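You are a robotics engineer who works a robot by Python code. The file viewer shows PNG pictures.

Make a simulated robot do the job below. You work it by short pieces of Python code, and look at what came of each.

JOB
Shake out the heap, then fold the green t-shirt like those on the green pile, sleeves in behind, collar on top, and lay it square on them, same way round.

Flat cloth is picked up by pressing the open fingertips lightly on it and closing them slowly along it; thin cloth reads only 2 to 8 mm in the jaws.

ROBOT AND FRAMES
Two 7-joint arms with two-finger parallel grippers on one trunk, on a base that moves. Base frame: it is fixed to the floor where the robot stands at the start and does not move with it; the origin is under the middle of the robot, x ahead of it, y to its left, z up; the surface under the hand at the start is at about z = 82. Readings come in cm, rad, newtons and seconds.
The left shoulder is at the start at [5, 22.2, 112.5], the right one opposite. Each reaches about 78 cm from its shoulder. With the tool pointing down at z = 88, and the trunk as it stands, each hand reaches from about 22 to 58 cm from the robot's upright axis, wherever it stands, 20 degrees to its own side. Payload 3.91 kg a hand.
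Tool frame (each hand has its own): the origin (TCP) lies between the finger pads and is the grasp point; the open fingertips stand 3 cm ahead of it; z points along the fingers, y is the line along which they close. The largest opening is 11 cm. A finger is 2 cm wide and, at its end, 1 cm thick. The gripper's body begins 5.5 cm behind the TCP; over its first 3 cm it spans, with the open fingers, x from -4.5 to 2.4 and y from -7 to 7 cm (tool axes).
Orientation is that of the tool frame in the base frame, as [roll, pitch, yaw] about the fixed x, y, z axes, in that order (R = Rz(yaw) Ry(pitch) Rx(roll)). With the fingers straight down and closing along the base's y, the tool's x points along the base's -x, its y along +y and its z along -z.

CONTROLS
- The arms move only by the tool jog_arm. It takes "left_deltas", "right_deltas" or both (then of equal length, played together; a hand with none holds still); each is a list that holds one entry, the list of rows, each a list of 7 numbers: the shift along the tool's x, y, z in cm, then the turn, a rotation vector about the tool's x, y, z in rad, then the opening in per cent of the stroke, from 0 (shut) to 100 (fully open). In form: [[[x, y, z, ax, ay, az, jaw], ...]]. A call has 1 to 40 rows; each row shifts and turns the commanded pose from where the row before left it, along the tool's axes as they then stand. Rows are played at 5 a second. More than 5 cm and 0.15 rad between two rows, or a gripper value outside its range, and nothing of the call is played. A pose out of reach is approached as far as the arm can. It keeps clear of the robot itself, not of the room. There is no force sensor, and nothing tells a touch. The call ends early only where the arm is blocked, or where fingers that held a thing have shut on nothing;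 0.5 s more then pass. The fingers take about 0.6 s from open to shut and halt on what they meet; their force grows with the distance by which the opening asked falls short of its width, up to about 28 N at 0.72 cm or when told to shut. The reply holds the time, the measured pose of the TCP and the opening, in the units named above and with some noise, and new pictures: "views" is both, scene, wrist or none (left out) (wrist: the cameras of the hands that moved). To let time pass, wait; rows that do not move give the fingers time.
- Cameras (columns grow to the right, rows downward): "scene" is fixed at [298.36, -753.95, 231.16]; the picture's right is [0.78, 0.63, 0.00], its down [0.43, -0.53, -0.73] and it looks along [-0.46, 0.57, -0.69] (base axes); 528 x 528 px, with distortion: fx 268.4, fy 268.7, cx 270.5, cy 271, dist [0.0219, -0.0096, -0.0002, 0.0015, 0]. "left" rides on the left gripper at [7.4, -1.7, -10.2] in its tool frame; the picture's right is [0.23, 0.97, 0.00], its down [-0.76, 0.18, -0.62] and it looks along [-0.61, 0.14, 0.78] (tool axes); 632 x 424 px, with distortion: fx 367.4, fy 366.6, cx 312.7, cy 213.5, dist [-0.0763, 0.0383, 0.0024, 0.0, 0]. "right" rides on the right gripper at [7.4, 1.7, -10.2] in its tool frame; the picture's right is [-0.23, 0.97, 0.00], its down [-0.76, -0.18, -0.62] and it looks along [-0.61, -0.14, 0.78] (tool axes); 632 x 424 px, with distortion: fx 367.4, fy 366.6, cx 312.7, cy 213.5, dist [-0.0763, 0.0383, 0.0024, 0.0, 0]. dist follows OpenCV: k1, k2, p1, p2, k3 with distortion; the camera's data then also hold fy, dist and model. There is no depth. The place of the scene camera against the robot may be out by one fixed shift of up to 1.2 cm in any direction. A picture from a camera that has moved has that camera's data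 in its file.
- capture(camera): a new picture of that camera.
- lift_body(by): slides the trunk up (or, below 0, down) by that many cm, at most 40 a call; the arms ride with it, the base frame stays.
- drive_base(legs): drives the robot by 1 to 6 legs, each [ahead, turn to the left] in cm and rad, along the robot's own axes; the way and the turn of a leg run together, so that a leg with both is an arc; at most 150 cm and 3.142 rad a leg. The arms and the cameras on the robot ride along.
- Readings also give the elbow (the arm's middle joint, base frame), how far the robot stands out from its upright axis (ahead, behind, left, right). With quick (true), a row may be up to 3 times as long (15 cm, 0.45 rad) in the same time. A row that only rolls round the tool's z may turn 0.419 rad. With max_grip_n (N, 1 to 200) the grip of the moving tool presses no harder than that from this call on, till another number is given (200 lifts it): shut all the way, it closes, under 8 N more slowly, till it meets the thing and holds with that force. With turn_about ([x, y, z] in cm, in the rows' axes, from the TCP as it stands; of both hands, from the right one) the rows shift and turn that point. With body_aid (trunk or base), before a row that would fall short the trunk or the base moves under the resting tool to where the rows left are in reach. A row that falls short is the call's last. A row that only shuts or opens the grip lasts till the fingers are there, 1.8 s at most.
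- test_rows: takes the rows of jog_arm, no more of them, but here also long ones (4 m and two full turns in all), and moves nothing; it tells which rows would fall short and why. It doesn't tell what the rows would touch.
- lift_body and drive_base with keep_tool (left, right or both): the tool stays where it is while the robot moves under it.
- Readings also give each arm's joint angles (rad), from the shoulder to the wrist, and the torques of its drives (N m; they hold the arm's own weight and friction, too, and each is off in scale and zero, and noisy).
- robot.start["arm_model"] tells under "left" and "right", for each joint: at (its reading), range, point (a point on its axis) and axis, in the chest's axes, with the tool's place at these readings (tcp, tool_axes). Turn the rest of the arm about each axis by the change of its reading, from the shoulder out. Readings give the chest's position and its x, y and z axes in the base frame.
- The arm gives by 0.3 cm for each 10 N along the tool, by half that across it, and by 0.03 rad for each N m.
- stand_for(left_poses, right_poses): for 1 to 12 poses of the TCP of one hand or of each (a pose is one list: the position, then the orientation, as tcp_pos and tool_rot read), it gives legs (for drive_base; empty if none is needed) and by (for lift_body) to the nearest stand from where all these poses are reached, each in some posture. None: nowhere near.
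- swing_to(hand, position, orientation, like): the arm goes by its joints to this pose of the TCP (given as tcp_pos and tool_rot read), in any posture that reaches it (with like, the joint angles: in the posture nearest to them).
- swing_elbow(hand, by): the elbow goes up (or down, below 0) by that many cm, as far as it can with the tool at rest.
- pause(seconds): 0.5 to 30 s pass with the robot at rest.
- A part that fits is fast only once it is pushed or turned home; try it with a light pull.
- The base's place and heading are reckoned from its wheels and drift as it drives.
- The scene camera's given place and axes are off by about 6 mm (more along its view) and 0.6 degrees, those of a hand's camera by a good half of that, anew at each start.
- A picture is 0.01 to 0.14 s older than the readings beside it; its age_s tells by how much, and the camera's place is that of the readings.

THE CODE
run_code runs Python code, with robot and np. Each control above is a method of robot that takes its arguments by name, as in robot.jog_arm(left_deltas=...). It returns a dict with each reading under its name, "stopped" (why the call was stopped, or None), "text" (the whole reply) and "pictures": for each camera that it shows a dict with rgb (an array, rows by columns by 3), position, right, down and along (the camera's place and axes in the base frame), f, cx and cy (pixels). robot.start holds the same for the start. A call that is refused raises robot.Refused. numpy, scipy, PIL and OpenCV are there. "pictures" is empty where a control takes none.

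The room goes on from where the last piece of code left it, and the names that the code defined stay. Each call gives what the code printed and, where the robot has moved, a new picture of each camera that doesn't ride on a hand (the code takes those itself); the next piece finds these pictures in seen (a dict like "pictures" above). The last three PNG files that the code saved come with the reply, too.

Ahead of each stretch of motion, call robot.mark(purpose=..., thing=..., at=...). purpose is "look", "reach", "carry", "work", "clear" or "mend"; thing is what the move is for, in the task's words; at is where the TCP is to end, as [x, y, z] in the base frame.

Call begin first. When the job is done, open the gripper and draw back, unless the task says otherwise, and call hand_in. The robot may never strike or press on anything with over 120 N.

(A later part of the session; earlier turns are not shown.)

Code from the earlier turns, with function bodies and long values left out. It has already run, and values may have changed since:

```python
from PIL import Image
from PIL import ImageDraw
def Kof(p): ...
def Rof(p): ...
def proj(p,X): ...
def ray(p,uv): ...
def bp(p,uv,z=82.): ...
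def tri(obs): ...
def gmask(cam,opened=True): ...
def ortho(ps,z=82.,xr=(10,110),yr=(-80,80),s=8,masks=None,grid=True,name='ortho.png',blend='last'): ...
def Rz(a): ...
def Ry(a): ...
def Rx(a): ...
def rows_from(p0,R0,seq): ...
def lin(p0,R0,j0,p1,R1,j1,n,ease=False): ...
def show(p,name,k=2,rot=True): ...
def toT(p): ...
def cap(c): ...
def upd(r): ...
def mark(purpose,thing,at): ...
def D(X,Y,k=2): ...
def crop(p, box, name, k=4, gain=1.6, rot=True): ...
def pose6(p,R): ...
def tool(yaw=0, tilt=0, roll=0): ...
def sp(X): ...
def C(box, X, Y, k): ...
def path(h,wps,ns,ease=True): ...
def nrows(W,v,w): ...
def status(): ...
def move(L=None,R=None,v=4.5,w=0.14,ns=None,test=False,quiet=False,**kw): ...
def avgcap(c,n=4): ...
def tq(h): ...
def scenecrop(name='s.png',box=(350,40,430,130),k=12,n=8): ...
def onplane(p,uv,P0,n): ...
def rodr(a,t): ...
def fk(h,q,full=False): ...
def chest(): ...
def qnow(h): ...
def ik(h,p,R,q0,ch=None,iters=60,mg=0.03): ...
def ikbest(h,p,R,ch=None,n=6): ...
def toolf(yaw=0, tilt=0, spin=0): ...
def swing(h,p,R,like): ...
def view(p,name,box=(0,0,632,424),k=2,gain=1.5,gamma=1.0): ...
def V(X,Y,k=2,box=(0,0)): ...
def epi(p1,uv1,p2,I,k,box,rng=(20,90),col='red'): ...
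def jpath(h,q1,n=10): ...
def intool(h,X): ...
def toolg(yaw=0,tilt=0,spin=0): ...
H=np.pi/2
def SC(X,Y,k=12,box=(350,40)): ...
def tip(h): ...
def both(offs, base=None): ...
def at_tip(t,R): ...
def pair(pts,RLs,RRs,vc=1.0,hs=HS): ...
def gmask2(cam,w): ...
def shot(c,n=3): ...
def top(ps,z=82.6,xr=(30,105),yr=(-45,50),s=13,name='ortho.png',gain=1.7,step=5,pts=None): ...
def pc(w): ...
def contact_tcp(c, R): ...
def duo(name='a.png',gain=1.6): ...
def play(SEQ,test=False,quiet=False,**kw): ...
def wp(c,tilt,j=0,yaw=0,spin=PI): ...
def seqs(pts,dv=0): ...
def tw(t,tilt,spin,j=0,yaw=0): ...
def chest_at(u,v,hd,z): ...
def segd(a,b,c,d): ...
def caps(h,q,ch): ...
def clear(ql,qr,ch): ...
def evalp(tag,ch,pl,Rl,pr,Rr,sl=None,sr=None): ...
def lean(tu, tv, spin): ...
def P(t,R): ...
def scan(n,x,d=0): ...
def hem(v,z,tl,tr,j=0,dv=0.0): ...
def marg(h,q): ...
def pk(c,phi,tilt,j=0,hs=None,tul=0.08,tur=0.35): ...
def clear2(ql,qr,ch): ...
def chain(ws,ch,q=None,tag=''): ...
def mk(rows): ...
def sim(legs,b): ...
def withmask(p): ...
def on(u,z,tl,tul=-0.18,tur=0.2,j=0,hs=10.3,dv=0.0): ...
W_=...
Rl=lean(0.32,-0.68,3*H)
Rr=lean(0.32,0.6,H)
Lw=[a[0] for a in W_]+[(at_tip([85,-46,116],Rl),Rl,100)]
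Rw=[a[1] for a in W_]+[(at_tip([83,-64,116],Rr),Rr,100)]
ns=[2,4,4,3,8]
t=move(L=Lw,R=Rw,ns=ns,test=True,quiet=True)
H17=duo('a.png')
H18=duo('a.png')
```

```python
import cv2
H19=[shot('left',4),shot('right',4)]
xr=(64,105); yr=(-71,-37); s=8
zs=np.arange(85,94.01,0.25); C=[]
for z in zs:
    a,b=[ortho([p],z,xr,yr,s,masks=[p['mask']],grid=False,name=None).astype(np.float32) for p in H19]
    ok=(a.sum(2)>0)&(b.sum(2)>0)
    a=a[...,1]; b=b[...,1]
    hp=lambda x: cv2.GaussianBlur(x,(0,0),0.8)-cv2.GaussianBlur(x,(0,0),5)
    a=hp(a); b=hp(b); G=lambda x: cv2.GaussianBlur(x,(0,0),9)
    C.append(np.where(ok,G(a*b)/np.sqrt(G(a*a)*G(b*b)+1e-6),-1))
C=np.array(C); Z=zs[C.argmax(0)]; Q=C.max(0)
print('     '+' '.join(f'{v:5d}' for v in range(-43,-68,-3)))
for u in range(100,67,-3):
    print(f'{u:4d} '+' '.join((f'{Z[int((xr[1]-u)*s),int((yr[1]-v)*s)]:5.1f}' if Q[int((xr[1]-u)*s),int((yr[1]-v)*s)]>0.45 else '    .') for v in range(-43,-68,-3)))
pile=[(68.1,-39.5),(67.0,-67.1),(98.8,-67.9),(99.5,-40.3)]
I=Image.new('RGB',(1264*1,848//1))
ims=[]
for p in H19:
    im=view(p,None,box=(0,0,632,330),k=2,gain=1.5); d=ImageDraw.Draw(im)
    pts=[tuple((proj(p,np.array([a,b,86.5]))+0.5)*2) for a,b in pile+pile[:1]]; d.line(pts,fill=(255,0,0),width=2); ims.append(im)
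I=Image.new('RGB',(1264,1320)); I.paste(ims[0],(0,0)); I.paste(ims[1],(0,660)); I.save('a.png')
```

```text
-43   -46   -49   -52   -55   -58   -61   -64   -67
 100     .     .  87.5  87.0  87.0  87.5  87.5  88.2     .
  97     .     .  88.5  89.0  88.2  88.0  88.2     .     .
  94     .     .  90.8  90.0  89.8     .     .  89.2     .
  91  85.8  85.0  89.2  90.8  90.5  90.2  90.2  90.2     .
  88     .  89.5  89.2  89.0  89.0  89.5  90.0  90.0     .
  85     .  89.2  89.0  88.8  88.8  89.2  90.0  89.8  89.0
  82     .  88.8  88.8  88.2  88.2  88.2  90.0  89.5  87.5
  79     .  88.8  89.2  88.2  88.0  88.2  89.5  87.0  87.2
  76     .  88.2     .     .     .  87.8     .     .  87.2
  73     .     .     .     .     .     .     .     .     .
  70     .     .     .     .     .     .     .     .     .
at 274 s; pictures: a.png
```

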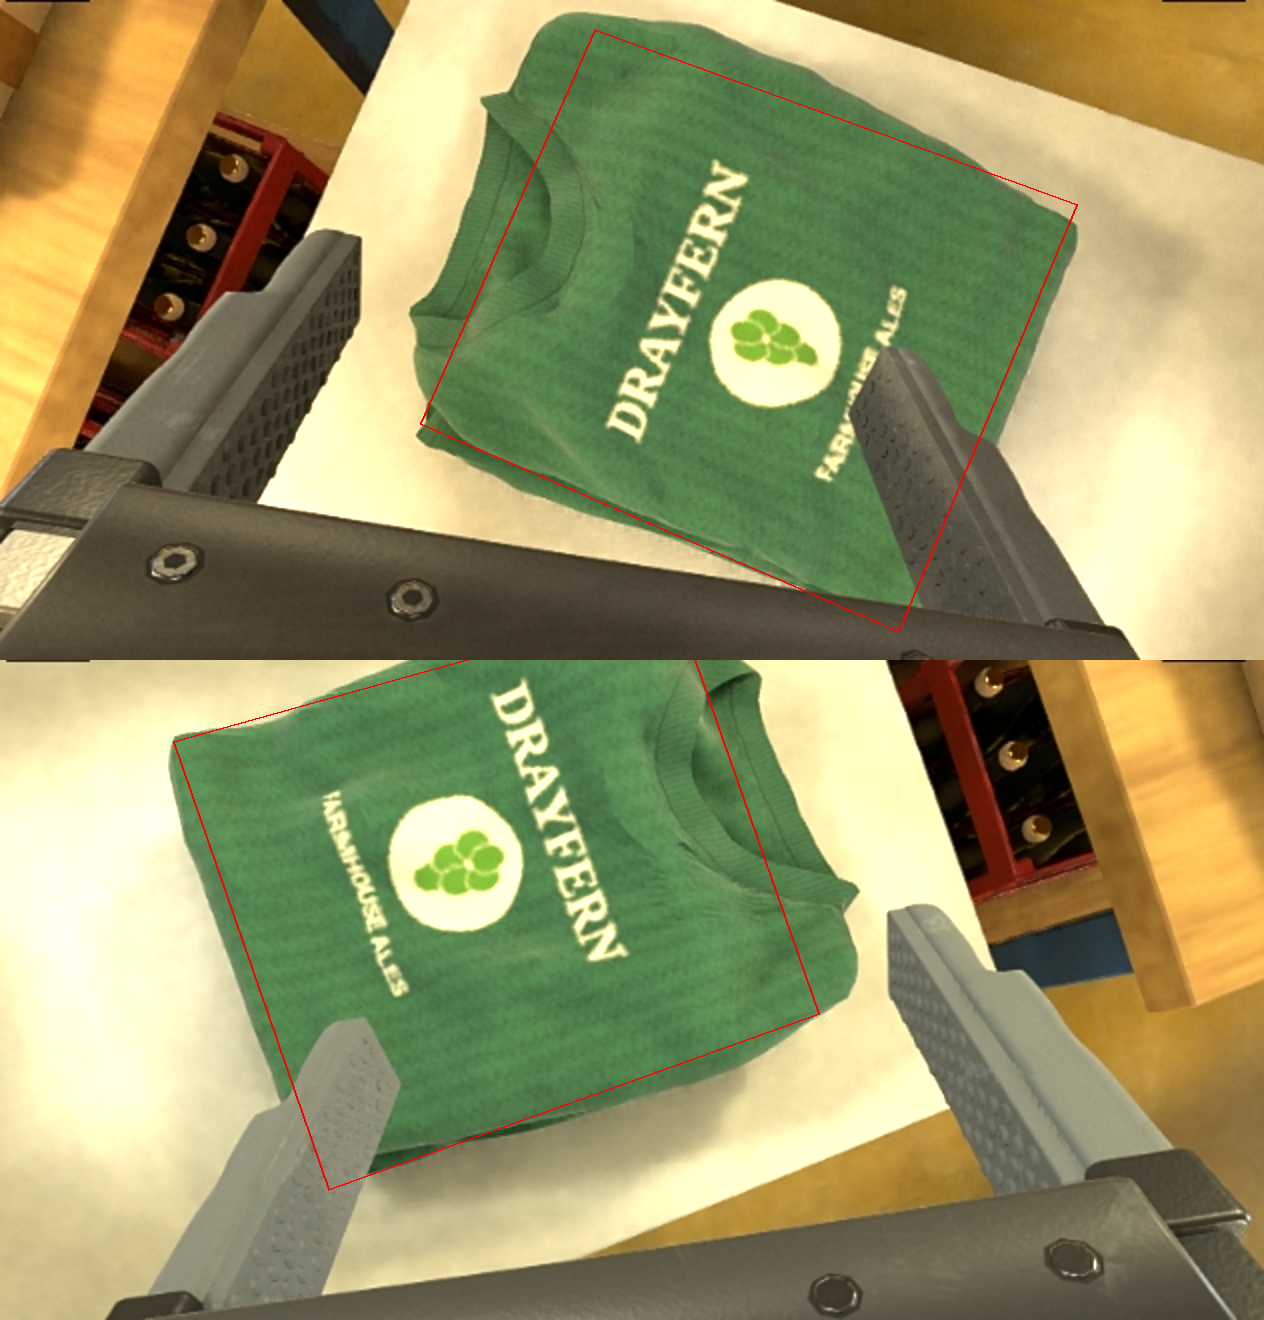

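Request:
hand_in()

```text
Handed in.
```

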